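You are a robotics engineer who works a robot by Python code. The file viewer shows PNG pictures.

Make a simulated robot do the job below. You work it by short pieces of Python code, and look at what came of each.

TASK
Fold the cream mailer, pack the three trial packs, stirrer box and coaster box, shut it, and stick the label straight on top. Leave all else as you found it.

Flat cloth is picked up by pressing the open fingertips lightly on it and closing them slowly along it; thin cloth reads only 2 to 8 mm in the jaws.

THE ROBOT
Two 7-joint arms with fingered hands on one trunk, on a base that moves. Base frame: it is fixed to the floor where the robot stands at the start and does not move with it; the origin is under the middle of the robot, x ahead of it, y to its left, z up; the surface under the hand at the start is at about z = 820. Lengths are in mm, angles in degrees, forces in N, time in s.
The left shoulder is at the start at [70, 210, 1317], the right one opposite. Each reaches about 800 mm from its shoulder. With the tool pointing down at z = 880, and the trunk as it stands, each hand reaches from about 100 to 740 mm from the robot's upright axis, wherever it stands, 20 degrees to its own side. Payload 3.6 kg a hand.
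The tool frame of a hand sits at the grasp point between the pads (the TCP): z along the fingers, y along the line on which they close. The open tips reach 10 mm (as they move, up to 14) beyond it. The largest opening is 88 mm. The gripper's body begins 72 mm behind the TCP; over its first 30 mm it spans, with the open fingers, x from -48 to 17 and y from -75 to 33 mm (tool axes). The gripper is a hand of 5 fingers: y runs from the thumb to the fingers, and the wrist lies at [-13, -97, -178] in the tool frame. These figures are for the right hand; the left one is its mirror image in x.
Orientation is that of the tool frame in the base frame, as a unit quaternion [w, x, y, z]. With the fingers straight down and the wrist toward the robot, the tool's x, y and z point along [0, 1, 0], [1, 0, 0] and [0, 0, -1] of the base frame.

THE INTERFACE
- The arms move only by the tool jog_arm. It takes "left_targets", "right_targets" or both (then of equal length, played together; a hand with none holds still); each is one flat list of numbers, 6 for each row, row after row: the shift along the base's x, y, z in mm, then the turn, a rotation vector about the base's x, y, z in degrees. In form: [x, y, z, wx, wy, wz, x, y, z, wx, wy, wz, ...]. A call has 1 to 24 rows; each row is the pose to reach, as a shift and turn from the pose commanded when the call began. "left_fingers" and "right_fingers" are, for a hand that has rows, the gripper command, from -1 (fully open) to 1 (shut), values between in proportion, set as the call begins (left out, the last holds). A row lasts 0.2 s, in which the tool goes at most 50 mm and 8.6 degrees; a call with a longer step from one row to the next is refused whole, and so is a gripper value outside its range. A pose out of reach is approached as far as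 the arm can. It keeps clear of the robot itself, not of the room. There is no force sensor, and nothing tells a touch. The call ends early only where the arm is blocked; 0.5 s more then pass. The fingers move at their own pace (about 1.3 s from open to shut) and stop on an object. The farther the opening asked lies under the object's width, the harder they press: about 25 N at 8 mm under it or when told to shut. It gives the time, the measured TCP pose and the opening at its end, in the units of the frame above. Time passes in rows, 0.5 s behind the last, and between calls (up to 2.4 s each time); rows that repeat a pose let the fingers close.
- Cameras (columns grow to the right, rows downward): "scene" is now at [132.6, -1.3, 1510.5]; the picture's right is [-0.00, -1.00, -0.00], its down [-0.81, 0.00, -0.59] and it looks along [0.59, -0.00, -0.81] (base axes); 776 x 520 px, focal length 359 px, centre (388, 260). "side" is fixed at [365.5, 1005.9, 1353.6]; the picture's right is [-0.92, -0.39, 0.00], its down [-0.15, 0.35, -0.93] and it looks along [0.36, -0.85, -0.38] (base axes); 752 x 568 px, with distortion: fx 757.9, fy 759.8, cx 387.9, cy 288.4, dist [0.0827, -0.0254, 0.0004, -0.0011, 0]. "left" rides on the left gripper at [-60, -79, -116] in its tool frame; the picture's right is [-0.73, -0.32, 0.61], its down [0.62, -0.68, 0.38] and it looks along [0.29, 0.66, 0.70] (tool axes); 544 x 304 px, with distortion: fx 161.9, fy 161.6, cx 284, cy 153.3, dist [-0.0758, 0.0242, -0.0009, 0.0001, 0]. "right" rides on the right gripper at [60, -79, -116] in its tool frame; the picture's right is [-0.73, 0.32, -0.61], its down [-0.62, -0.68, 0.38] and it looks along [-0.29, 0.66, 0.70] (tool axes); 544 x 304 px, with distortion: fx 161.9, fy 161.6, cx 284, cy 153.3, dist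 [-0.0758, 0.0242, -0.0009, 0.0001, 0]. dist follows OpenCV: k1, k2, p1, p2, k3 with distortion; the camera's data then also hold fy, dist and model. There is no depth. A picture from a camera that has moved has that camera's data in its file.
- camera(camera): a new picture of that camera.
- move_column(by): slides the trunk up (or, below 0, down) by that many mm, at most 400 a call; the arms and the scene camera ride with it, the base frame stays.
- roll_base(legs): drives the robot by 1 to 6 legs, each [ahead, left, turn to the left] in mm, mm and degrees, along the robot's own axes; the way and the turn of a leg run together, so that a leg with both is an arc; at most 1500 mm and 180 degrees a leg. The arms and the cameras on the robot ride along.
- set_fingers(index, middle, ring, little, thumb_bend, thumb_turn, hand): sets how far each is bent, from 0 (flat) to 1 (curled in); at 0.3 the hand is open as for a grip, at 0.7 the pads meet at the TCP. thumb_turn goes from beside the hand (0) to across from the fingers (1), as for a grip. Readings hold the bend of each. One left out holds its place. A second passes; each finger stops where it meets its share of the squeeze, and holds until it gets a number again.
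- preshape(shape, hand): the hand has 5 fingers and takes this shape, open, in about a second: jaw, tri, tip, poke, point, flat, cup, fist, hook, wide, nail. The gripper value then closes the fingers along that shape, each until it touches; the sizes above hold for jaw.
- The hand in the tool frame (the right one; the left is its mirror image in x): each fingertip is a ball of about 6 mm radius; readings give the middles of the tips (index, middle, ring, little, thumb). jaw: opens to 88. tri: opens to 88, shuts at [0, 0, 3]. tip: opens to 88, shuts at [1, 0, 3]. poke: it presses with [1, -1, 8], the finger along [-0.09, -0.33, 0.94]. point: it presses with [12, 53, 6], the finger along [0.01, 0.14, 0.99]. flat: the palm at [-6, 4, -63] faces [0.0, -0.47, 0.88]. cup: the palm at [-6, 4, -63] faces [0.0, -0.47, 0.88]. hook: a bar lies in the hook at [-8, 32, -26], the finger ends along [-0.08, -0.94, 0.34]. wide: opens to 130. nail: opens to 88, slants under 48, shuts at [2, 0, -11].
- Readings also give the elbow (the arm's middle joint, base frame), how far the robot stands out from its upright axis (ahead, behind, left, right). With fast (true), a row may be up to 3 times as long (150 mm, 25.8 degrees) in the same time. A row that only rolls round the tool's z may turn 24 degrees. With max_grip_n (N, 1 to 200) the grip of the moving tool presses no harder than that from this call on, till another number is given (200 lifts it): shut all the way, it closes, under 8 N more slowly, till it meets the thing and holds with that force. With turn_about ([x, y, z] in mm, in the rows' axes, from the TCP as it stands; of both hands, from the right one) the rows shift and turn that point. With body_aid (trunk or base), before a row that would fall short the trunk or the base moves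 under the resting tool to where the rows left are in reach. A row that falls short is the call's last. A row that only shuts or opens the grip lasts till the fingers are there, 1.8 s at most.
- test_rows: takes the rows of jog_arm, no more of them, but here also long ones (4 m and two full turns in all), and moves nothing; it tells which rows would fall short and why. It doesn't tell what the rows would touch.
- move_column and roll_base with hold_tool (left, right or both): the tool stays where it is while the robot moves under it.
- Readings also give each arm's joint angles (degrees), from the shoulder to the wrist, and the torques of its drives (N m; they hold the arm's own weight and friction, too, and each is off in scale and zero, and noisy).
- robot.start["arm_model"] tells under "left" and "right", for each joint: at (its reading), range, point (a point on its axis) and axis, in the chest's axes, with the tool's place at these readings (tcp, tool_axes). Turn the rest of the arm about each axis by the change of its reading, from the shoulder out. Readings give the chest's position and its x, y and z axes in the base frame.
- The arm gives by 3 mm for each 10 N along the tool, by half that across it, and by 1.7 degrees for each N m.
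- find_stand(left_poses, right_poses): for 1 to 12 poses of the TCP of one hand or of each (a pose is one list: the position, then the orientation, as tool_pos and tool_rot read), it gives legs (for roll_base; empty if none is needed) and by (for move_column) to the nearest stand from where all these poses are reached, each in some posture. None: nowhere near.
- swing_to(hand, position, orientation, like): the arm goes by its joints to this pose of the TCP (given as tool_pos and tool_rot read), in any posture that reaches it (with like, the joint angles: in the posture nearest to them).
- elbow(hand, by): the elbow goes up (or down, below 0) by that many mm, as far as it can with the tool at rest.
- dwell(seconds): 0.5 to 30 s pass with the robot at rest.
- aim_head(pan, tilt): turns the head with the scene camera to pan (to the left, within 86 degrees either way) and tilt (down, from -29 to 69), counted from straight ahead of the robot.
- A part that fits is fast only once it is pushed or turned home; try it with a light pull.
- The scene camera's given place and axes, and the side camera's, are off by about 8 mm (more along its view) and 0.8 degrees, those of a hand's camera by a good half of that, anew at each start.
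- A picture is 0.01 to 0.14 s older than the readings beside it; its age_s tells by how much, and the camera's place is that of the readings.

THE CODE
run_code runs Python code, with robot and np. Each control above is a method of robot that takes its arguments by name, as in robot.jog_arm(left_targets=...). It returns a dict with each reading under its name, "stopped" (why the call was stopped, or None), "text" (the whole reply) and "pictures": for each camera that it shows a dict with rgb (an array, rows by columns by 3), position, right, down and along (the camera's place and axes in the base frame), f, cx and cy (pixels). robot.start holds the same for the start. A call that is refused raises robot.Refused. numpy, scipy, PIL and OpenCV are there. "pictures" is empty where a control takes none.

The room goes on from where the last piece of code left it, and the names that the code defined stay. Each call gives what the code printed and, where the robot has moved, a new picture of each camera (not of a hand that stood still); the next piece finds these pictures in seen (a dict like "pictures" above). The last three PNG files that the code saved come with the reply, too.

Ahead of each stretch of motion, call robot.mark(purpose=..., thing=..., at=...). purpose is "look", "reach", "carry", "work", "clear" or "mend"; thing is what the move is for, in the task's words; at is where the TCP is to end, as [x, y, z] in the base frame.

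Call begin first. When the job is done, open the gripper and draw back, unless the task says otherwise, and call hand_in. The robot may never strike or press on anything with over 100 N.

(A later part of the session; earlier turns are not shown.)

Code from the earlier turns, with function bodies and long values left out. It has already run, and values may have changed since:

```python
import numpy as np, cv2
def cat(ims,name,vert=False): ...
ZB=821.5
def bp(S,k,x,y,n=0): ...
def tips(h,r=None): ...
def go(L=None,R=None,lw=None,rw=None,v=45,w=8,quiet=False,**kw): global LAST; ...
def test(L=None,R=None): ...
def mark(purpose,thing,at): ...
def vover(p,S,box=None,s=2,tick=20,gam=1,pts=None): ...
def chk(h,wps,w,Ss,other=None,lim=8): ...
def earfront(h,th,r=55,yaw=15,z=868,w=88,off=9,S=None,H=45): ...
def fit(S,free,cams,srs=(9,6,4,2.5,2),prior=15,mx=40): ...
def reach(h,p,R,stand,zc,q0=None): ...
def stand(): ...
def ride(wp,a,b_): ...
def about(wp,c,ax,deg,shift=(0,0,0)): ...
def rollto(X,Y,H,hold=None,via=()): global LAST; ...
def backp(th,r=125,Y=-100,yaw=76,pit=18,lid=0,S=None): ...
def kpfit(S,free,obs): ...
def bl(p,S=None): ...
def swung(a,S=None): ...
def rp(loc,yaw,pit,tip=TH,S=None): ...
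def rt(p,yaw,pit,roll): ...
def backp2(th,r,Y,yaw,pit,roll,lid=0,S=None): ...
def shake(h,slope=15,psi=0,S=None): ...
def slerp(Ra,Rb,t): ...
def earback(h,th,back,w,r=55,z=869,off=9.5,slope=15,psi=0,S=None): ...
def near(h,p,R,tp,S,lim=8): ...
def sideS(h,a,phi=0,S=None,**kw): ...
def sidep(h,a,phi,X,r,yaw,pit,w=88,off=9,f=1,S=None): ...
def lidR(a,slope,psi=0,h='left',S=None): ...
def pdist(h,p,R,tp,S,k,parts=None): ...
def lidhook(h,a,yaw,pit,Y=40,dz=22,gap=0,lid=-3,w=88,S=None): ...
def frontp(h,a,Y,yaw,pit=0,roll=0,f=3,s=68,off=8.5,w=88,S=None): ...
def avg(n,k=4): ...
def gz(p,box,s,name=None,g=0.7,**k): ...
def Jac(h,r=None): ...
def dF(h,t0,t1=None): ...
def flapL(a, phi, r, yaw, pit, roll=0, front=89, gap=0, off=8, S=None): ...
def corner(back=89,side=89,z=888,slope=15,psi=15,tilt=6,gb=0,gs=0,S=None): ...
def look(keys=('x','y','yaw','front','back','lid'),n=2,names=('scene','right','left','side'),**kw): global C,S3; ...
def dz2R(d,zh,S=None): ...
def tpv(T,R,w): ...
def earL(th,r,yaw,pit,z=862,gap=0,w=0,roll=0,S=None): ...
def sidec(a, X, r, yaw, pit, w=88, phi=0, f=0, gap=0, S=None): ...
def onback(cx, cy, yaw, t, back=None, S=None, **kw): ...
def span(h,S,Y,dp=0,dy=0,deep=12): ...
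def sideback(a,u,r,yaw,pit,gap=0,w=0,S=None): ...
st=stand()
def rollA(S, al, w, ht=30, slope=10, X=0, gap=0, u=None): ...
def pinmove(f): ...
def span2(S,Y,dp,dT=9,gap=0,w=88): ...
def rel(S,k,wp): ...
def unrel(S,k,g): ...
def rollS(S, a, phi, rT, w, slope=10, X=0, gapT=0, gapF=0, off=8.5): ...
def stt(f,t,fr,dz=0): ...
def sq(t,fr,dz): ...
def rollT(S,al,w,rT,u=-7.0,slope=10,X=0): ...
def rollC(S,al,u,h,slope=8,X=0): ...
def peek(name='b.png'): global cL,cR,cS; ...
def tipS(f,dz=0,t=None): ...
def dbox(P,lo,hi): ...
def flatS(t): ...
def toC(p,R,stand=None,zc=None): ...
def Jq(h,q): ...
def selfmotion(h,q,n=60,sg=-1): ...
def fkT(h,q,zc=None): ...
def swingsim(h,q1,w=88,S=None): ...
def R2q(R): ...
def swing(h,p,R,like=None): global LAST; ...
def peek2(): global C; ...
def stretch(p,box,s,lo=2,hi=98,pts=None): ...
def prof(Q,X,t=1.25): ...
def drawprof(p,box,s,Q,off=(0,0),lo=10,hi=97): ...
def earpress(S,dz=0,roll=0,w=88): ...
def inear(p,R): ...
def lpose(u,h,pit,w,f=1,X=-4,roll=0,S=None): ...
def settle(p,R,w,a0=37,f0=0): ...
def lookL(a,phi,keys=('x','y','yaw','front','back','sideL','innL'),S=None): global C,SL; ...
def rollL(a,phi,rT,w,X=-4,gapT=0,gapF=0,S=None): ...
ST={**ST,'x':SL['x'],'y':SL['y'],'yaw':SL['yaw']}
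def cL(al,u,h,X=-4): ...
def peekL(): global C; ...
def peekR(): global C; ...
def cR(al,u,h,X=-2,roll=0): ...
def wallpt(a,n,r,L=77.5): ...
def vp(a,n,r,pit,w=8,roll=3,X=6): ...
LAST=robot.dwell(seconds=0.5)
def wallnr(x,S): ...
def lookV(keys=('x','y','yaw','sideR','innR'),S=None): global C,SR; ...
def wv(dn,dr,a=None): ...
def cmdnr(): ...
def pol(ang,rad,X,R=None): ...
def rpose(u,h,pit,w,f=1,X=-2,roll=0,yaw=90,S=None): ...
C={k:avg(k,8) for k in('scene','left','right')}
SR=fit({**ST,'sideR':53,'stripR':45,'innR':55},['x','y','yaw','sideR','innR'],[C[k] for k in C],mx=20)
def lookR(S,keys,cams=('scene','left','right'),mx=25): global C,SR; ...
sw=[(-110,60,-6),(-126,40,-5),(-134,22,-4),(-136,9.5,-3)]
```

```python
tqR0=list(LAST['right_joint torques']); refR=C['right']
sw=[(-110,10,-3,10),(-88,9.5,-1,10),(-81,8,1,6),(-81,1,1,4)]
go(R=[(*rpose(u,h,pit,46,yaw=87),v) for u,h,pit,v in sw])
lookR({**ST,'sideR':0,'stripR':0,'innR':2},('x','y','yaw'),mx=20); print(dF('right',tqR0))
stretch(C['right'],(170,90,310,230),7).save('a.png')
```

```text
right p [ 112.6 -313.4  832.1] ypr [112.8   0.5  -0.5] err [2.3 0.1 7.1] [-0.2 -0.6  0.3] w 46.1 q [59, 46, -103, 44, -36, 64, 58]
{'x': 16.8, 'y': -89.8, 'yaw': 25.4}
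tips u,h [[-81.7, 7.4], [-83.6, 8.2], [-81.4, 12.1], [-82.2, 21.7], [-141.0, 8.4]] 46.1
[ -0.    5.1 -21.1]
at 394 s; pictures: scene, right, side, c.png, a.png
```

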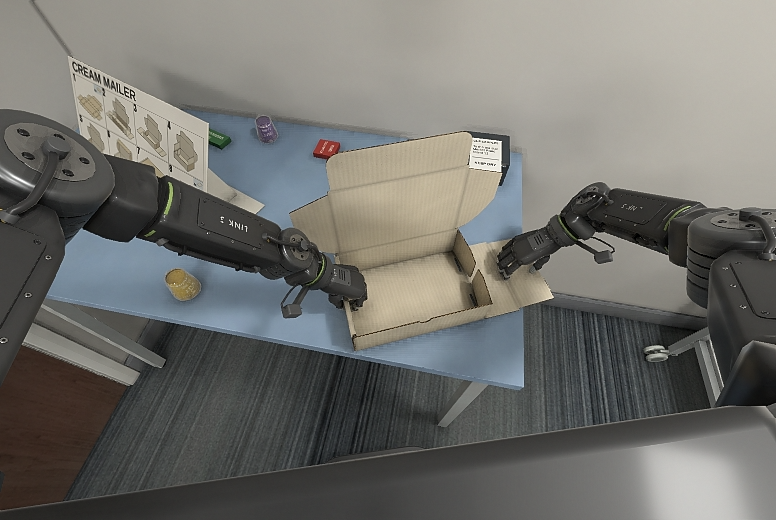

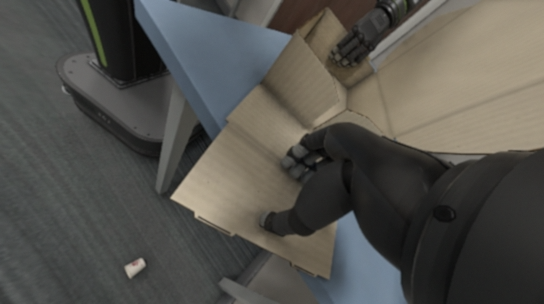

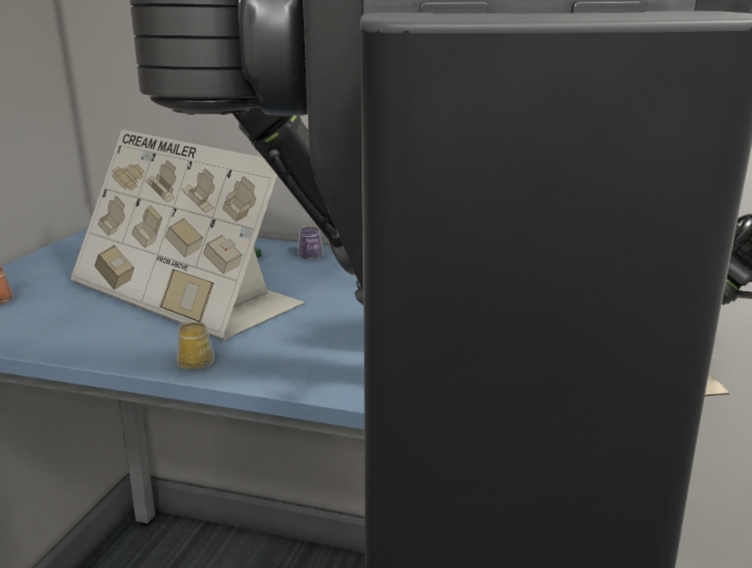

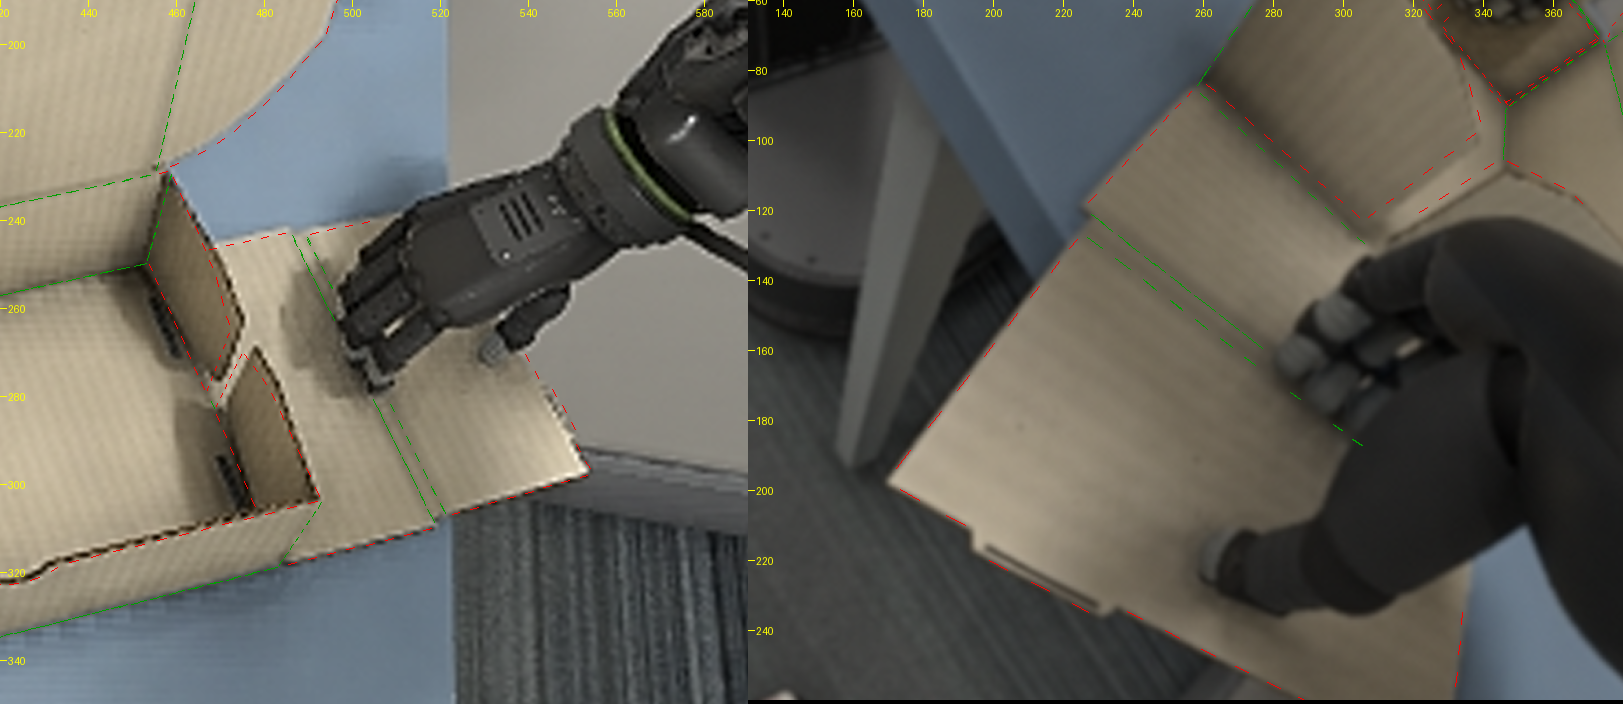

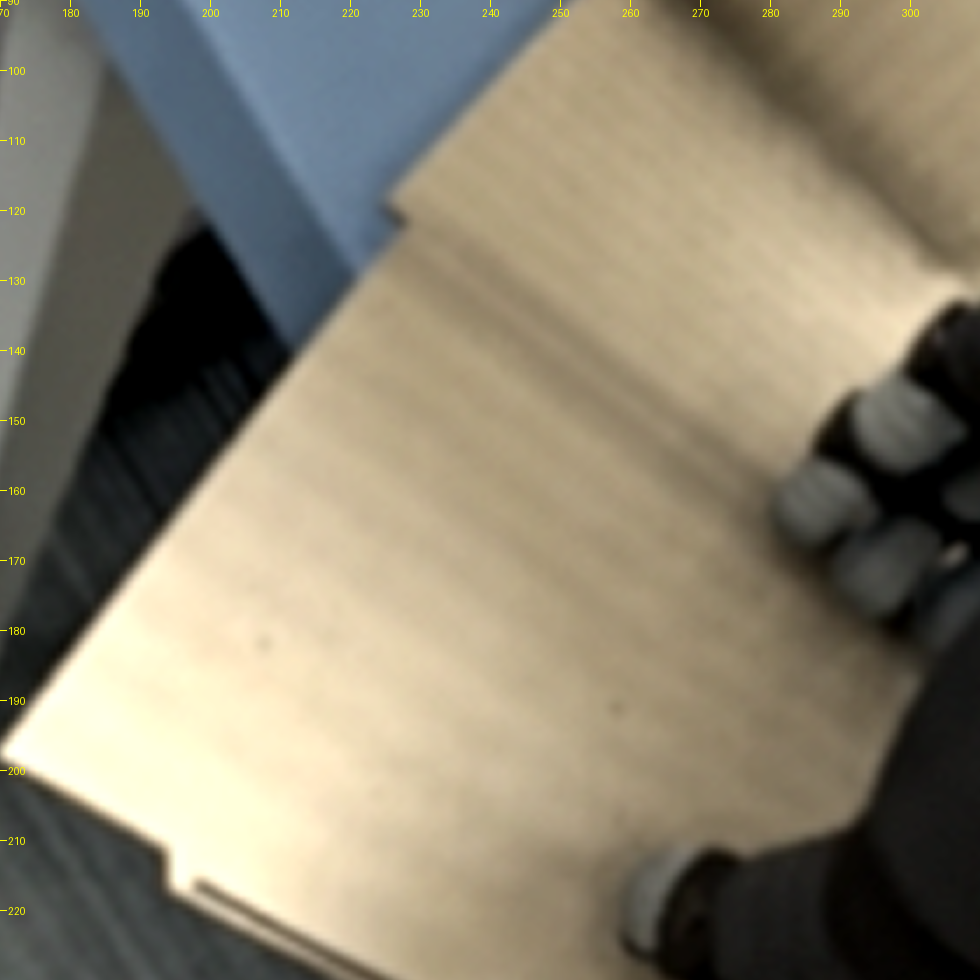

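```python
sw=[(-80,14,0,8),(-72,32,-2,12),(-55,62,-3,16),(-45,100,-3,18),(-55,138,0,20)]
go(R=[(*rpose(u,h,pit,46,yaw=86),v) for u,h,pit,v in sw])
lookR({**ST,'sideR':25,'stripR':25,'innR':30},('x','y','yaw','sideR','innR'),mx=25)
```

```text
right p [  98.4 -291.2  963.1] ypr [112.    0.2  -0.3] err [-0.2 -1.2  0.6] [ 0.3 -0.2  0.5] w 45.4 q [80, 63, -110, 79, -46, 59, 81]
{'x': 16.4, 'y': -89.8, 'yaw': 25.2, 'sideR': 13.5, 'innR': 9.2}
tips u,h [[-55.6, 138.0], [-56.5, 139.3], [-55.7, 142.8], [-56.6, 152.4], [-113.9, 138.5]] 45.4
at 397 s; pictures: scene, right, side, c.png
```

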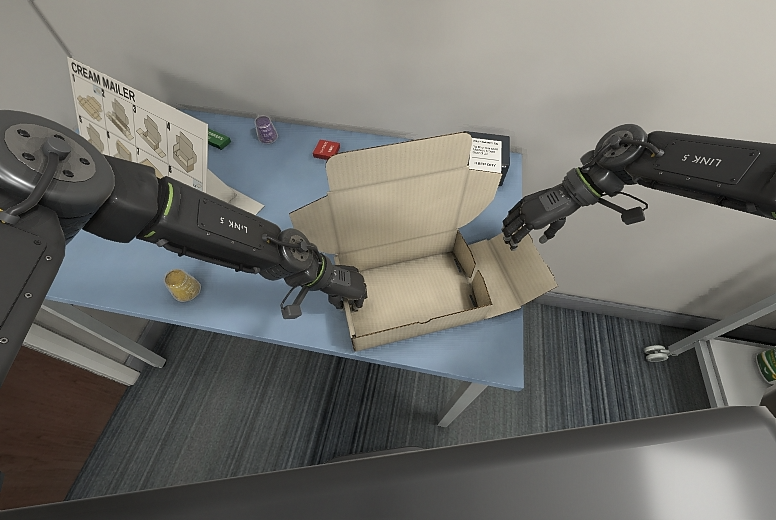

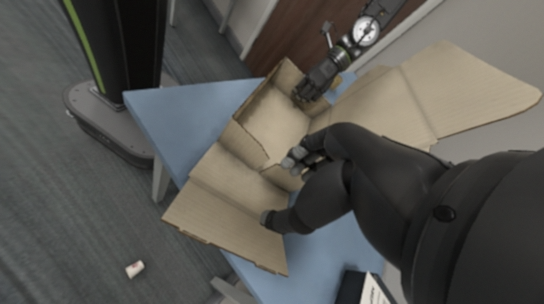

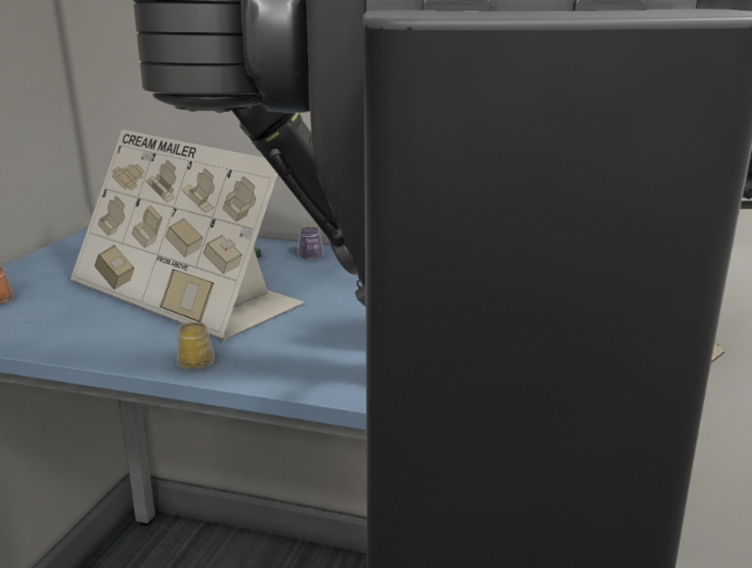

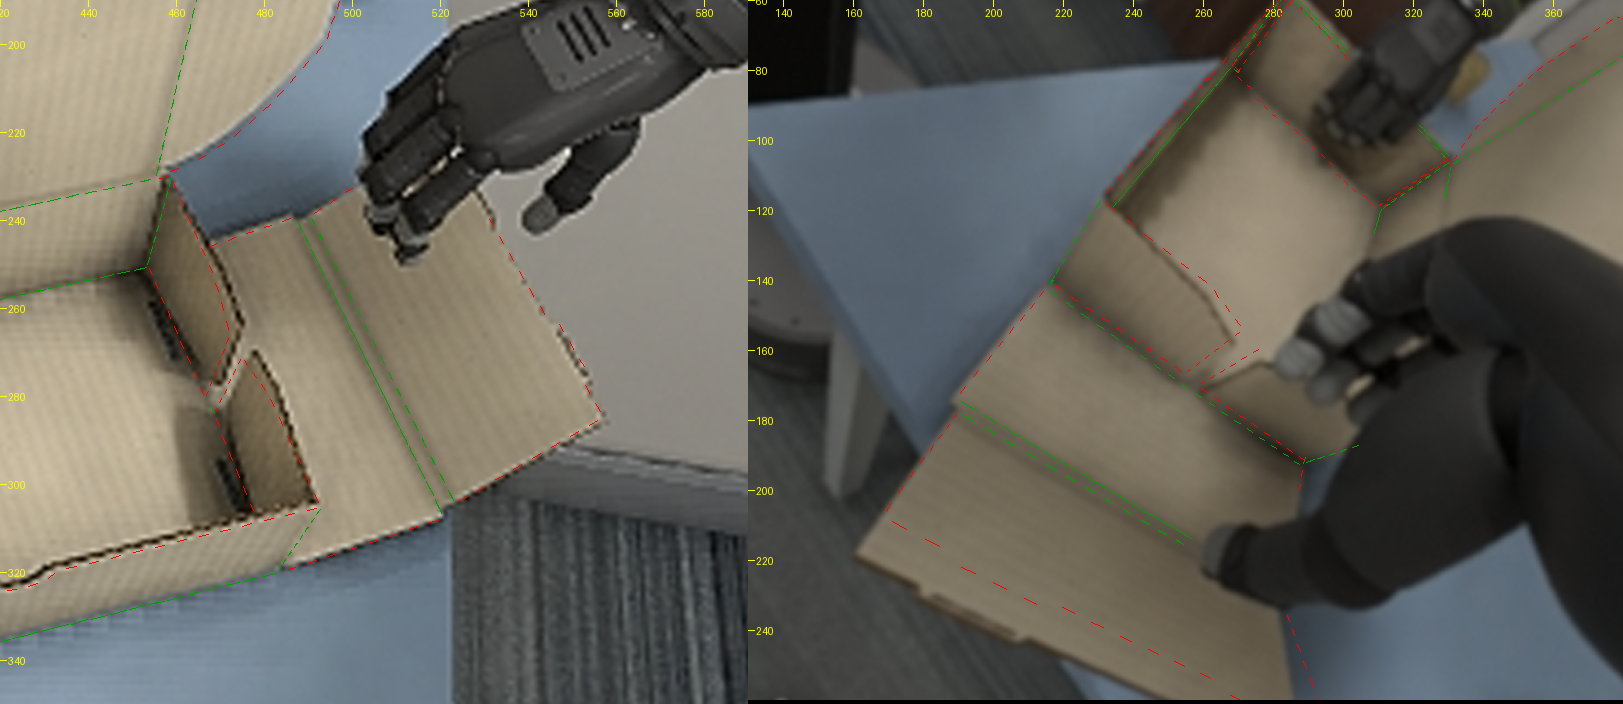

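```python
lookR({**ST,'sideR':13,'stripR':12,'innR':12},('x','y','yaw','sideR','innR','feR','beR','front','back'),mx=25)
ST.update({k:SR[k] for k in('x','y','yaw','front','back')})
SR0=dict(SR)
for nm in('stripR','innR'):
    q=bl(bp(SR,nm,0,-210 if nm=='stripR' else -293)); print(nm,round(132.5+q[1],1),round(q[2]-ZB,1))
```

```text
{'x': 15.8, 'y': -88.9, 'yaw': 25.2, 'sideR': 12.6, 'innR': 12.6, 'feR': 84.0, 'beR': 83.7, 'front': 88.1, 'back': 89.1}
tips u,h [[-56.6, 138.0], [-57.6, 139.3], [-56.8, 142.8], [-57.7, 152.4], [-115.0, 138.5]] 45.4
stripR -75.6 16.9
innR -142.5 65.8
at 397 s; pictures: c.png
```

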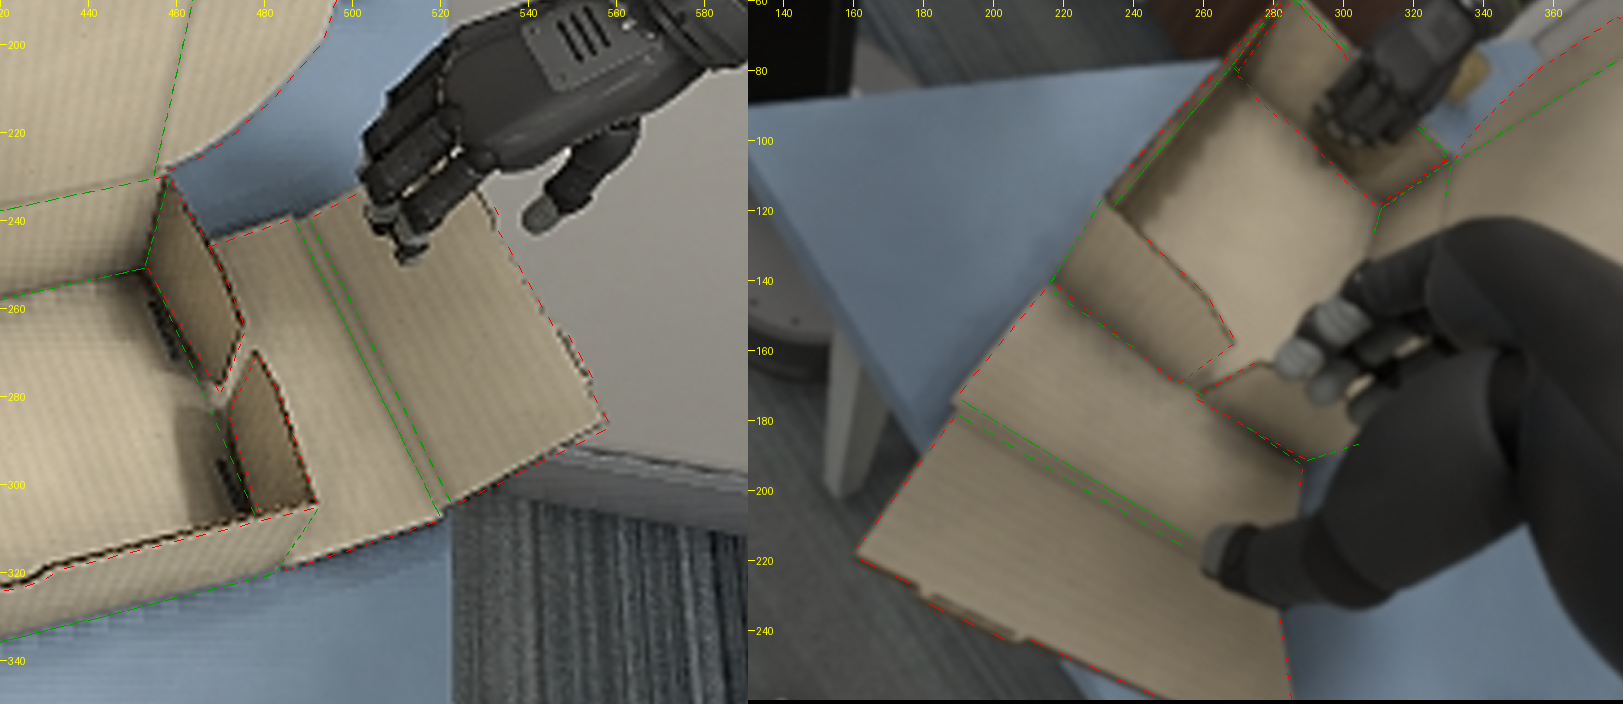

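```python
for (u,h) in((-158,60),(-110,106),(-30,102),(43,88)):
    for yaw in (55,70,85):
        out=[]
        for pit in (5,15,25,35):
            m,q=reach('right',*rpose(u,h,pit,45,yaw=yaw),st,1319,q0=[60,50,-100,50,-30,65,55]); out.append((pit,round(m)))
        print(u,h,yaw,out,q)
```

```text
-158 60 55 [(5, 30), (15, 23), (25, 10), (35, -10)] [39, 49, -81, 23, 0, 81, 49]
-158 60 70 [(5, 15), (15, 0), (25, -18), (35, -37)] [48, 50, -96, 27, 0, 81, 45]
-158 60 85 [(5, -2), (15, -22), (25, -42), (35, -63)] [57, 50, -112, 31, 0, 81, 39]
-110 106 55 [(5, 36), (15, 34), (25, 27), (35, 16)] [33, 63, -68, 57, -7, 65, 55]
-110 106 70 [(5, 23), (15, 17), (25, 7), (35, -8)] [52, 55, -97, 40, -1, 81, 49]
-110 106 85 [(5, 12), (15, 1), (25, -17), (35, -36)] [64, 53, -115, 43, 0, 81, 44]
-30 102 55 [(5, 46), (15, 47), (25, 41), (35, 33)] [24, 64, -60, 76, -11, 48, 57]
-30 102 70 [(5, 33), (15, 30), (25, 24), (35, 14)] [42, 58, -80, 60, -12, 67, 55]
-30 102 85 [(5, 22), (15, 16), (25, 7), (35, -9)] [61, 48, -111, 46, 0, 81, 46]
43 88 55 [(5, 36), (15, 46), (25, 52), (35, 44)] [19, 59, -56, 85, -17, 37, 59]
43 88 70 [(5, 40), (15, 39), (25, 35), (35, 26)] [36, 56, -73, 72, -18, 55, 58]
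43 88 85 [(5, 29), (15, 26), (25, 19), (35, 8)] [51, 47, -92, 55, -15, 73, 53]
at 397 s; pictures: none, as the robot has not moved
```

```python
W=45
app=[rpose(-120,118,10,W,f=0,X=-6,yaw=72),rpose(-158,88,16,W,f=0,X=-6,yaw=61),(*rpose(-160,60,17,W,f=0,X=-6,yaw=60),16)]
rl=[(-150,60,17,60),(-140,76,19,61),(-127,92,21,62),(-108,105,22,65),(-85,107,23,68),(-60,104,24,72),(-35,102,24,77)]
rlw=[(*rpose(u,h,p,W,f=0,X=-8,yaw=y),14) for u,h,p,y in rl]
test(R=app+rlw)
mark('mend','cream mailer right flap',rlw[-1][0])
go(R=app+rlw,rw=W,v=35)
lookR({**ST,'sideR':62,'stripR':30,'innR':30},('x','y','yaw','sideR','innR'),mx=30)
```

```text
every row is in reach
right fingertips at the last pose, as now bent (base frame): [[431.0, -36.0, 922.0], [435.0, -49.0, 923.0], [440.0, -62.0, 926.0], [441.0, -76.0, 936.0], [382.0, -59.0, 899.0]]
right p [  91.7 -269.3  914.4] ypr [102.4  24.1  -0.2] err [ 1.3 -0.1  0.2] [ 0.1 -0.2  0.2] w 45.2 q [60, 58, -99, 61, -16, 65, 58]
{'x': 15.6, 'y': -89.9, 'yaw': 25.0, 'sideR': 55.2, 'innR': 36.5}
tips u,h [[-34.5, 102.4], [-37.7, 102.4], [-41.4, 104.5], [-47.6, 114.9], [-87.2, 78.2]] 45.2
at 401 s; pictures: scene, right, side, c.png
```

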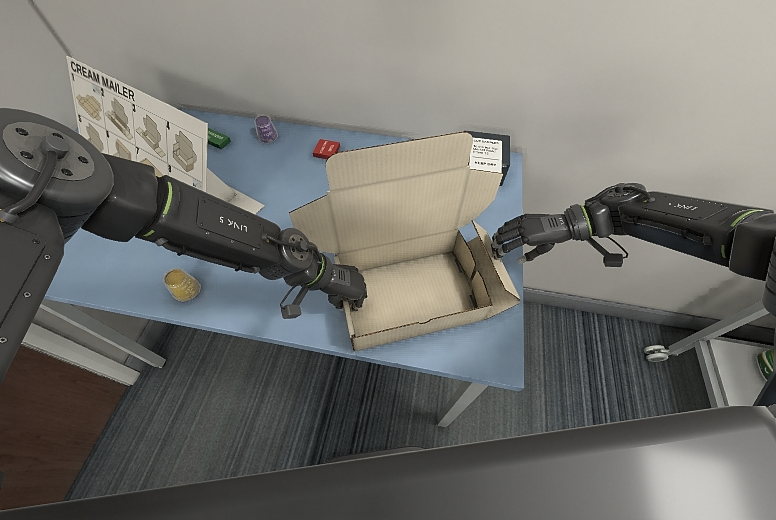

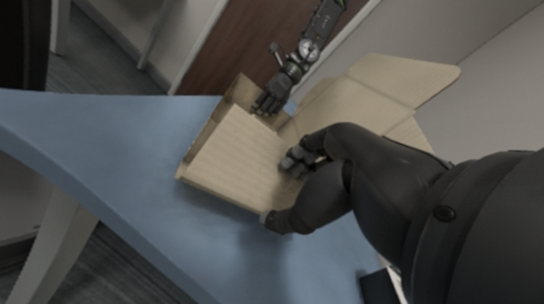

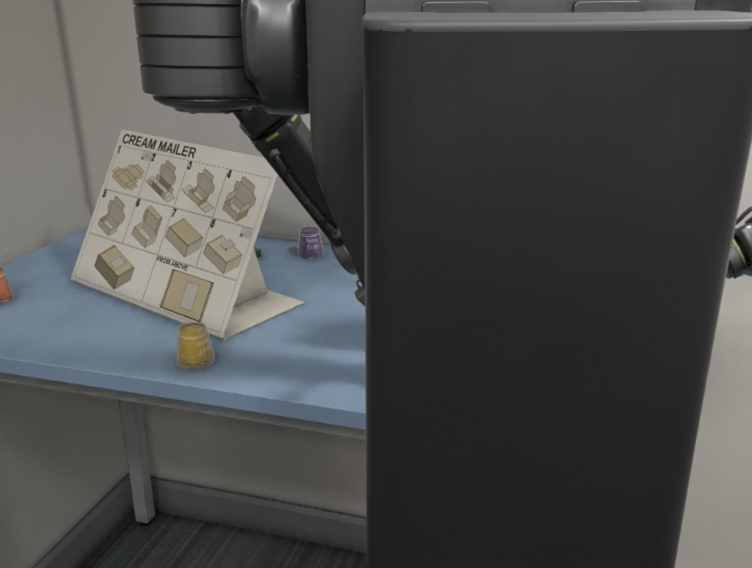

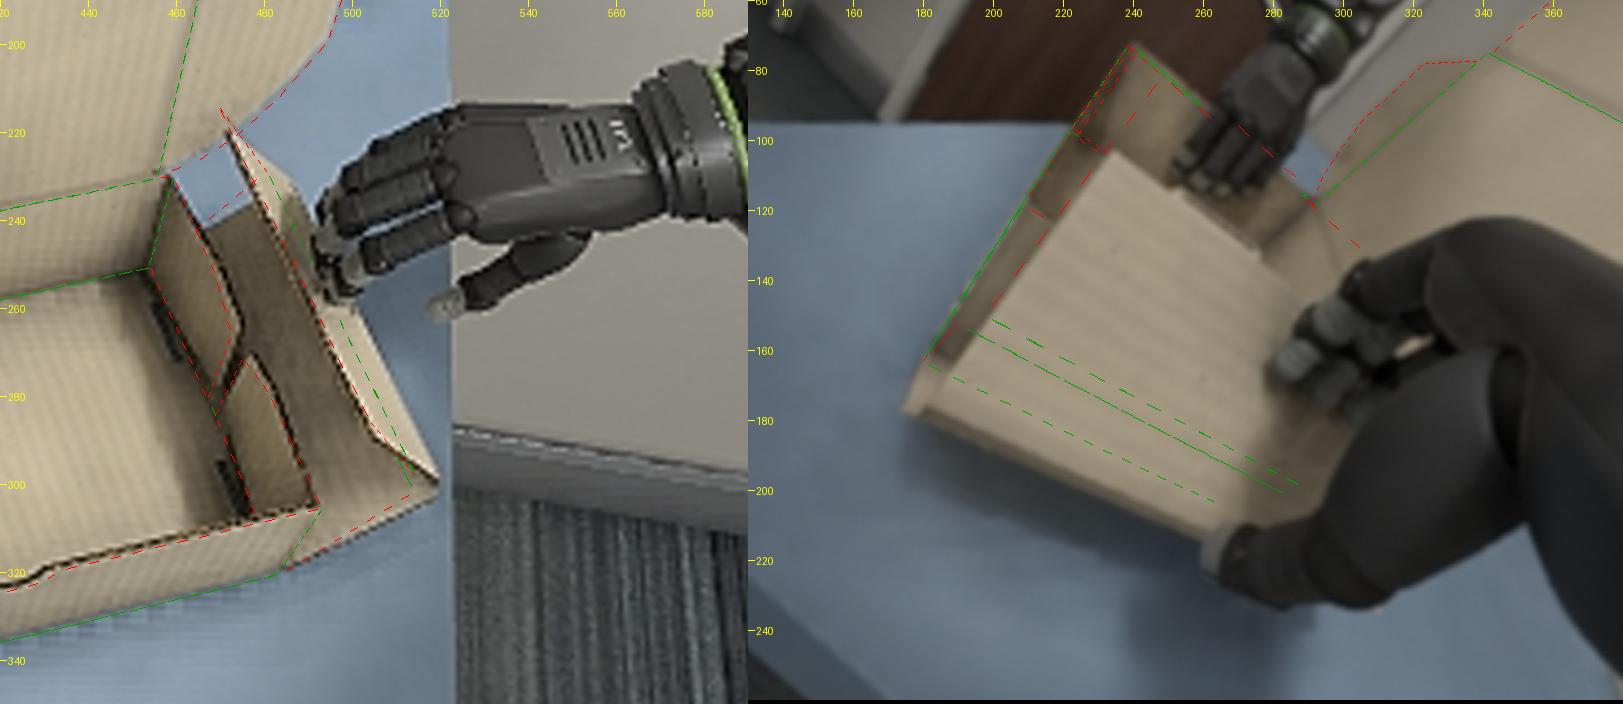

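```python
ST.update({k:SR[k] for k in('x','y','yaw')})
rl=[(-15,102,25,80),(5,101,25,82),(20,98,25,84),(33,93,25,86),(42,87,25,87)]
rlw=[(*rpose(u,h,p,W,f=0,X=-8,yaw=y),11) for u,h,p,y in rl]
go(R=rlw)
lookR({**ST,'sideR':87,'stripR':48,'innR':48},('x','y','yaw','sideR','innR'),mx=30)
```

```text
right p [  65.9 -202.7  908.2] ypr [112.2  22.7  -0.7] err [ 4.6 -4.3  9.5] [-1.8 -1.5  0.1] w 49.4 q [62, 51, -101, 65, -22, 63, 60]
{'x': 13.6, 'y': -85.0, 'yaw': 25.5, 'sideR': 70.7, 'innR': 53.1}
tips u,h [[27.4, 92.7], [29.0, 94.5], [29.1, 97.9], [25.2, 108.4], [-32.2, 69.0]] 49.4
at 404 s; pictures: scene, right, side, c.png
```

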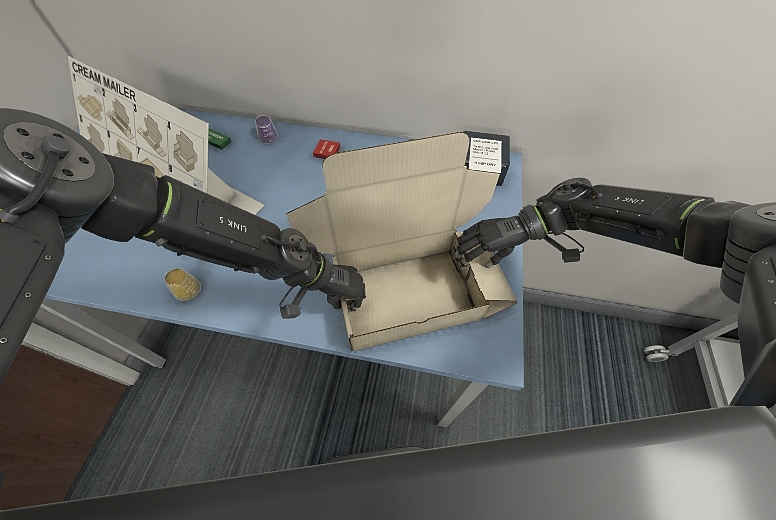

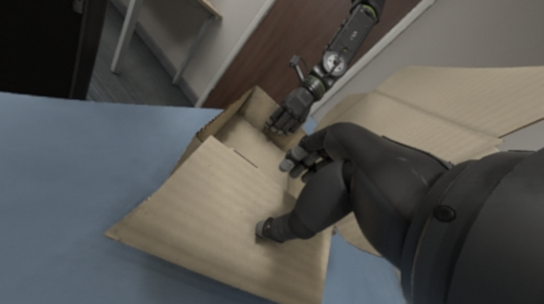

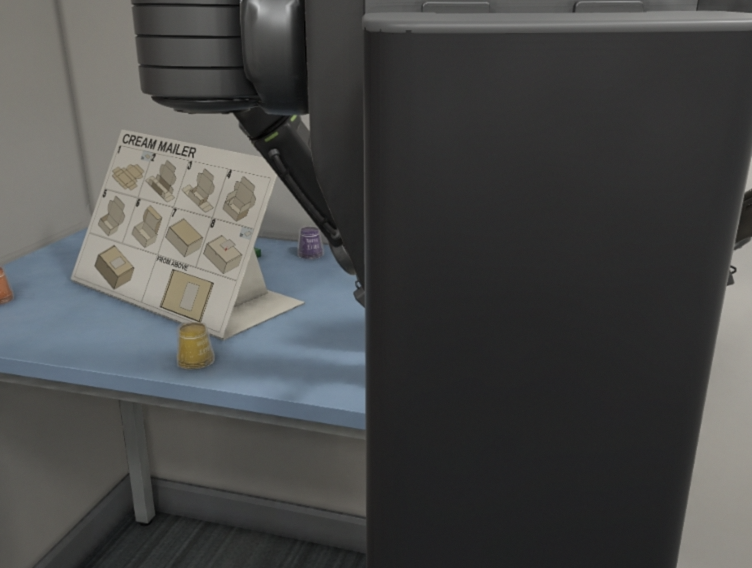

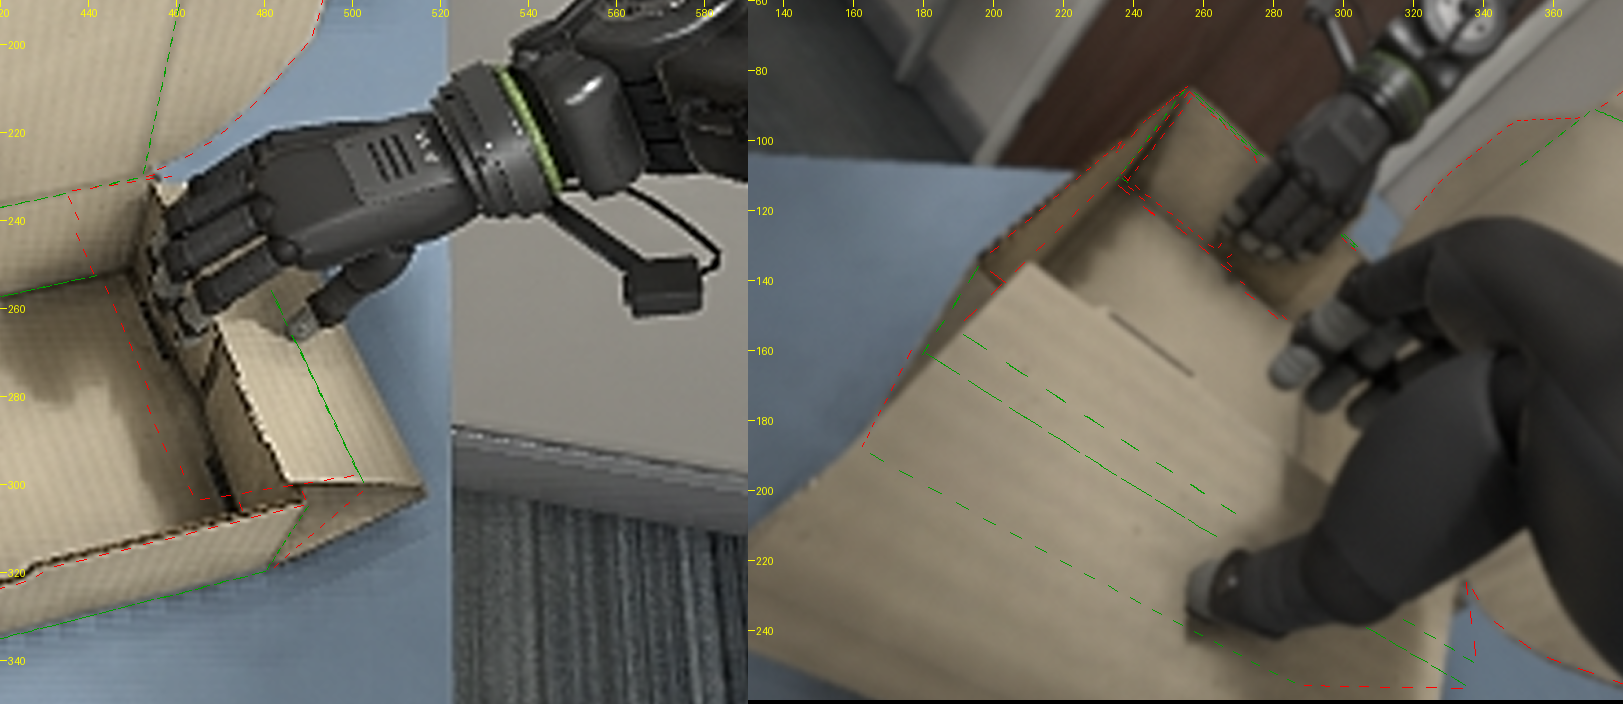

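```python
print(dF('right',tqR0))
lookR({**ST,'x':13.6,'y':-85,'sideR':40,'stripR':65,'innR':55},('x','y','yaw','sideR','innR'),mx=30)
cat([stretch(C['right'],(90,200,170,280),9),stretch(C['scene'],(470,280,530,330),14)],'a.png')
```

```text
[ -8.9  18.1 -18.2]
{'x': 13.0, 'y': -85.0, 'yaw': 25.2, 'sideR': 35.0, 'innR': 57.6}
tips u,h [[27.1, 92.7], [28.8, 94.5], [29.0, 97.9], [25.1, 108.4], [-32.5, 69.0]] 49.4
at 404 s; pictures: c.png, a.png
```

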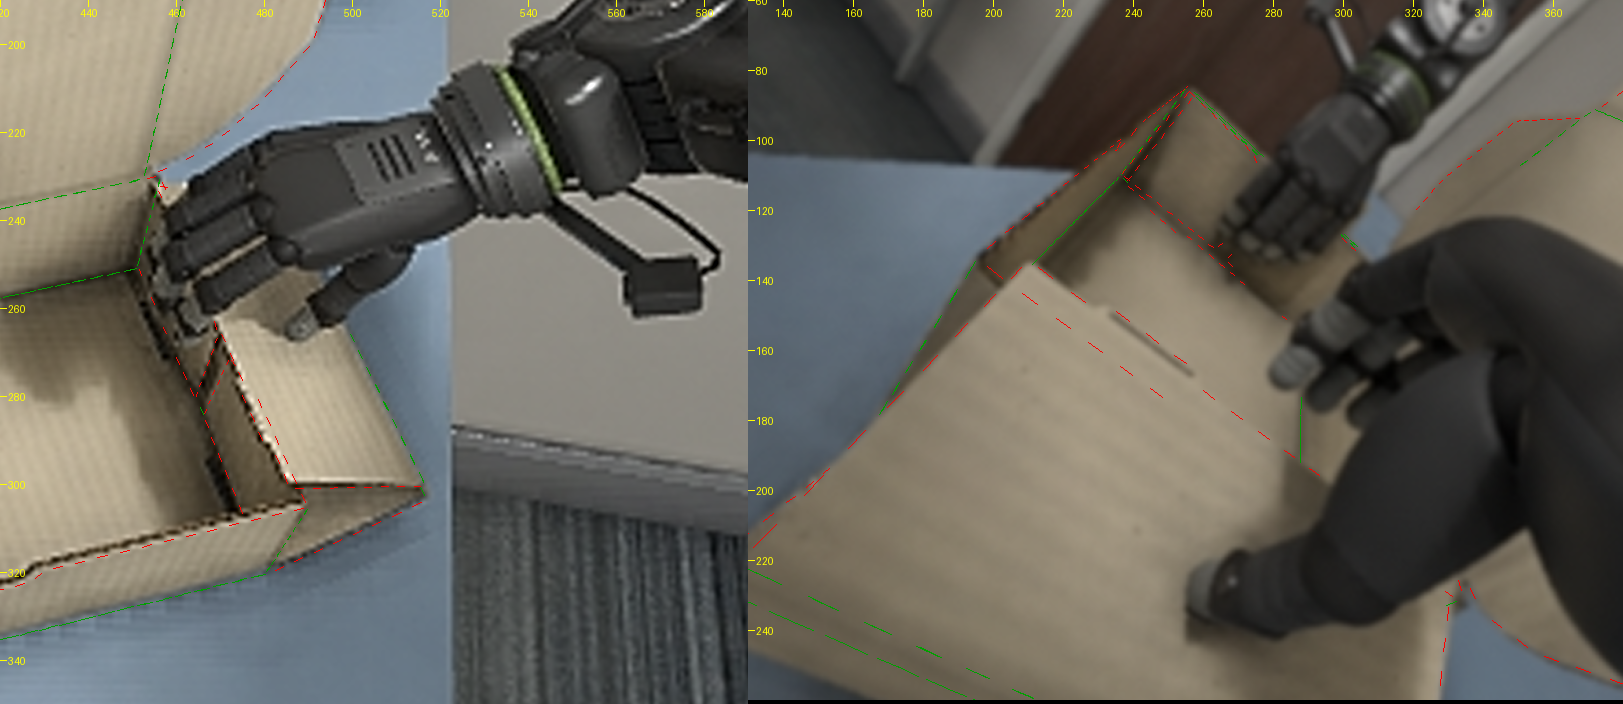

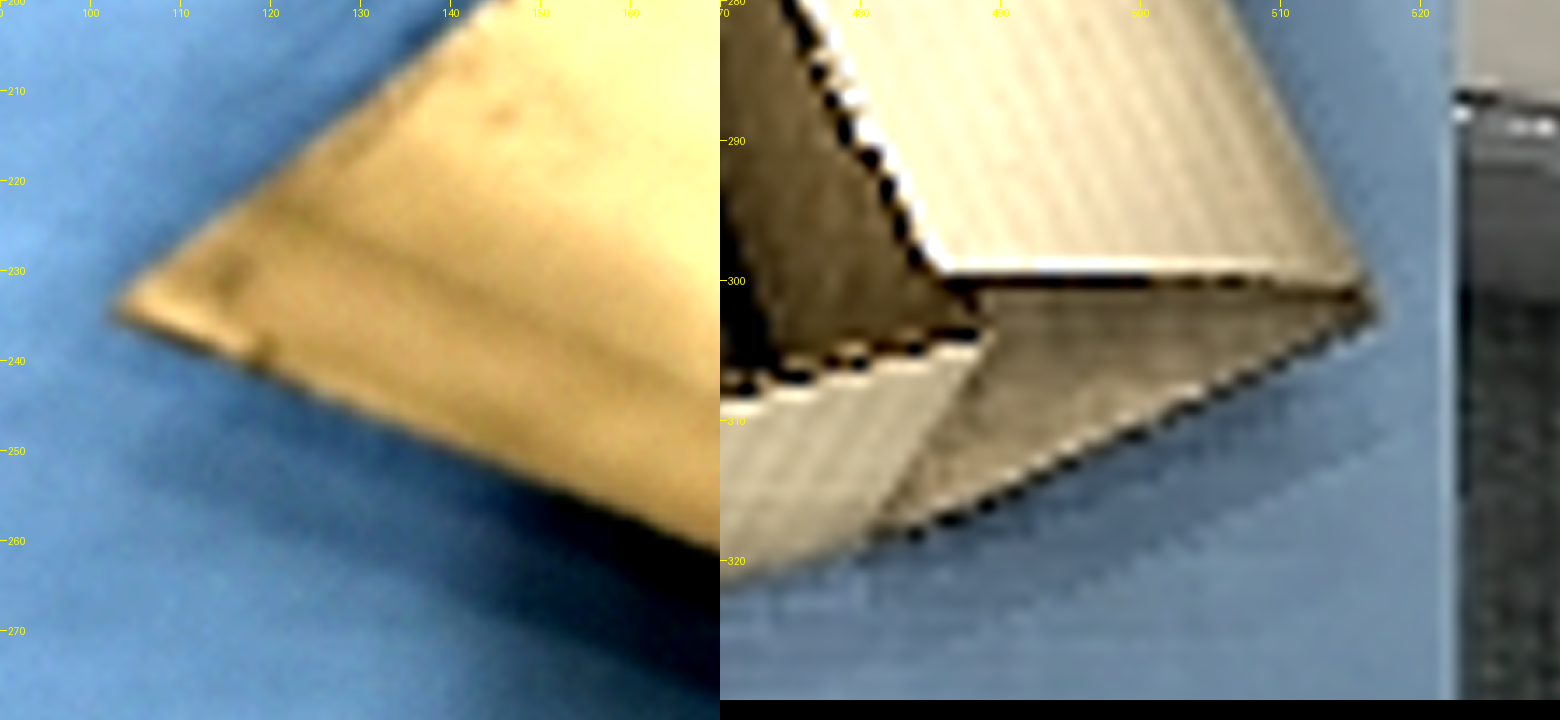

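```python
ST.update({k:SR[k] for k in('x','y','yaw')}); ST.update(x=14.5,y=-88)
path=[(*rpose(24,102,25,W,f=0,X=-8,yaw=86),9),(*rpose(8,126,22,W,f=0,X=-8,yaw=82),16),rpose(-25,146,18,W,f=0,X=-8,yaw=76),rpose(-80,138,18,W,f=0,X=-8,yaw=68),rpose(-104,100,22,W,f=0,X=-8,yaw=64)]
mark('mend','cream mailer right flap',path[-1][0])
go(R=path,v=32)
lookR({**ST,'sideR':25,'stripR':50,'innR':25},('x','y','yaw','sideR','innR'),mx=30)
cat([stretch(C['right'],(170,110,250,190),9),stretch(C['scene'],(480,270,540,320),14)],'a.png')
```

```text
right p [ 111.7 -333.9  913. ] ypr [89.8 22.1 -0.2] err [-0.9 -1.1 -0.1] [ 0.1 -0.2  0.6] w 43.5 q [58, 63, -99, 59, -10, 62, 58]
{'x': 14.6, 'y': -91.0, 'yaw': 24.7, 'sideR': 23.2, 'innR': 33.6}
tips u,h [[-101.0, 98.3], [-107.6, 97.3], [-114.0, 102.2], [-122.4, 112.7], [-151.7, 78.2]] 43.5
at 407 s; pictures: scene, right, side, c.png, a.png
```

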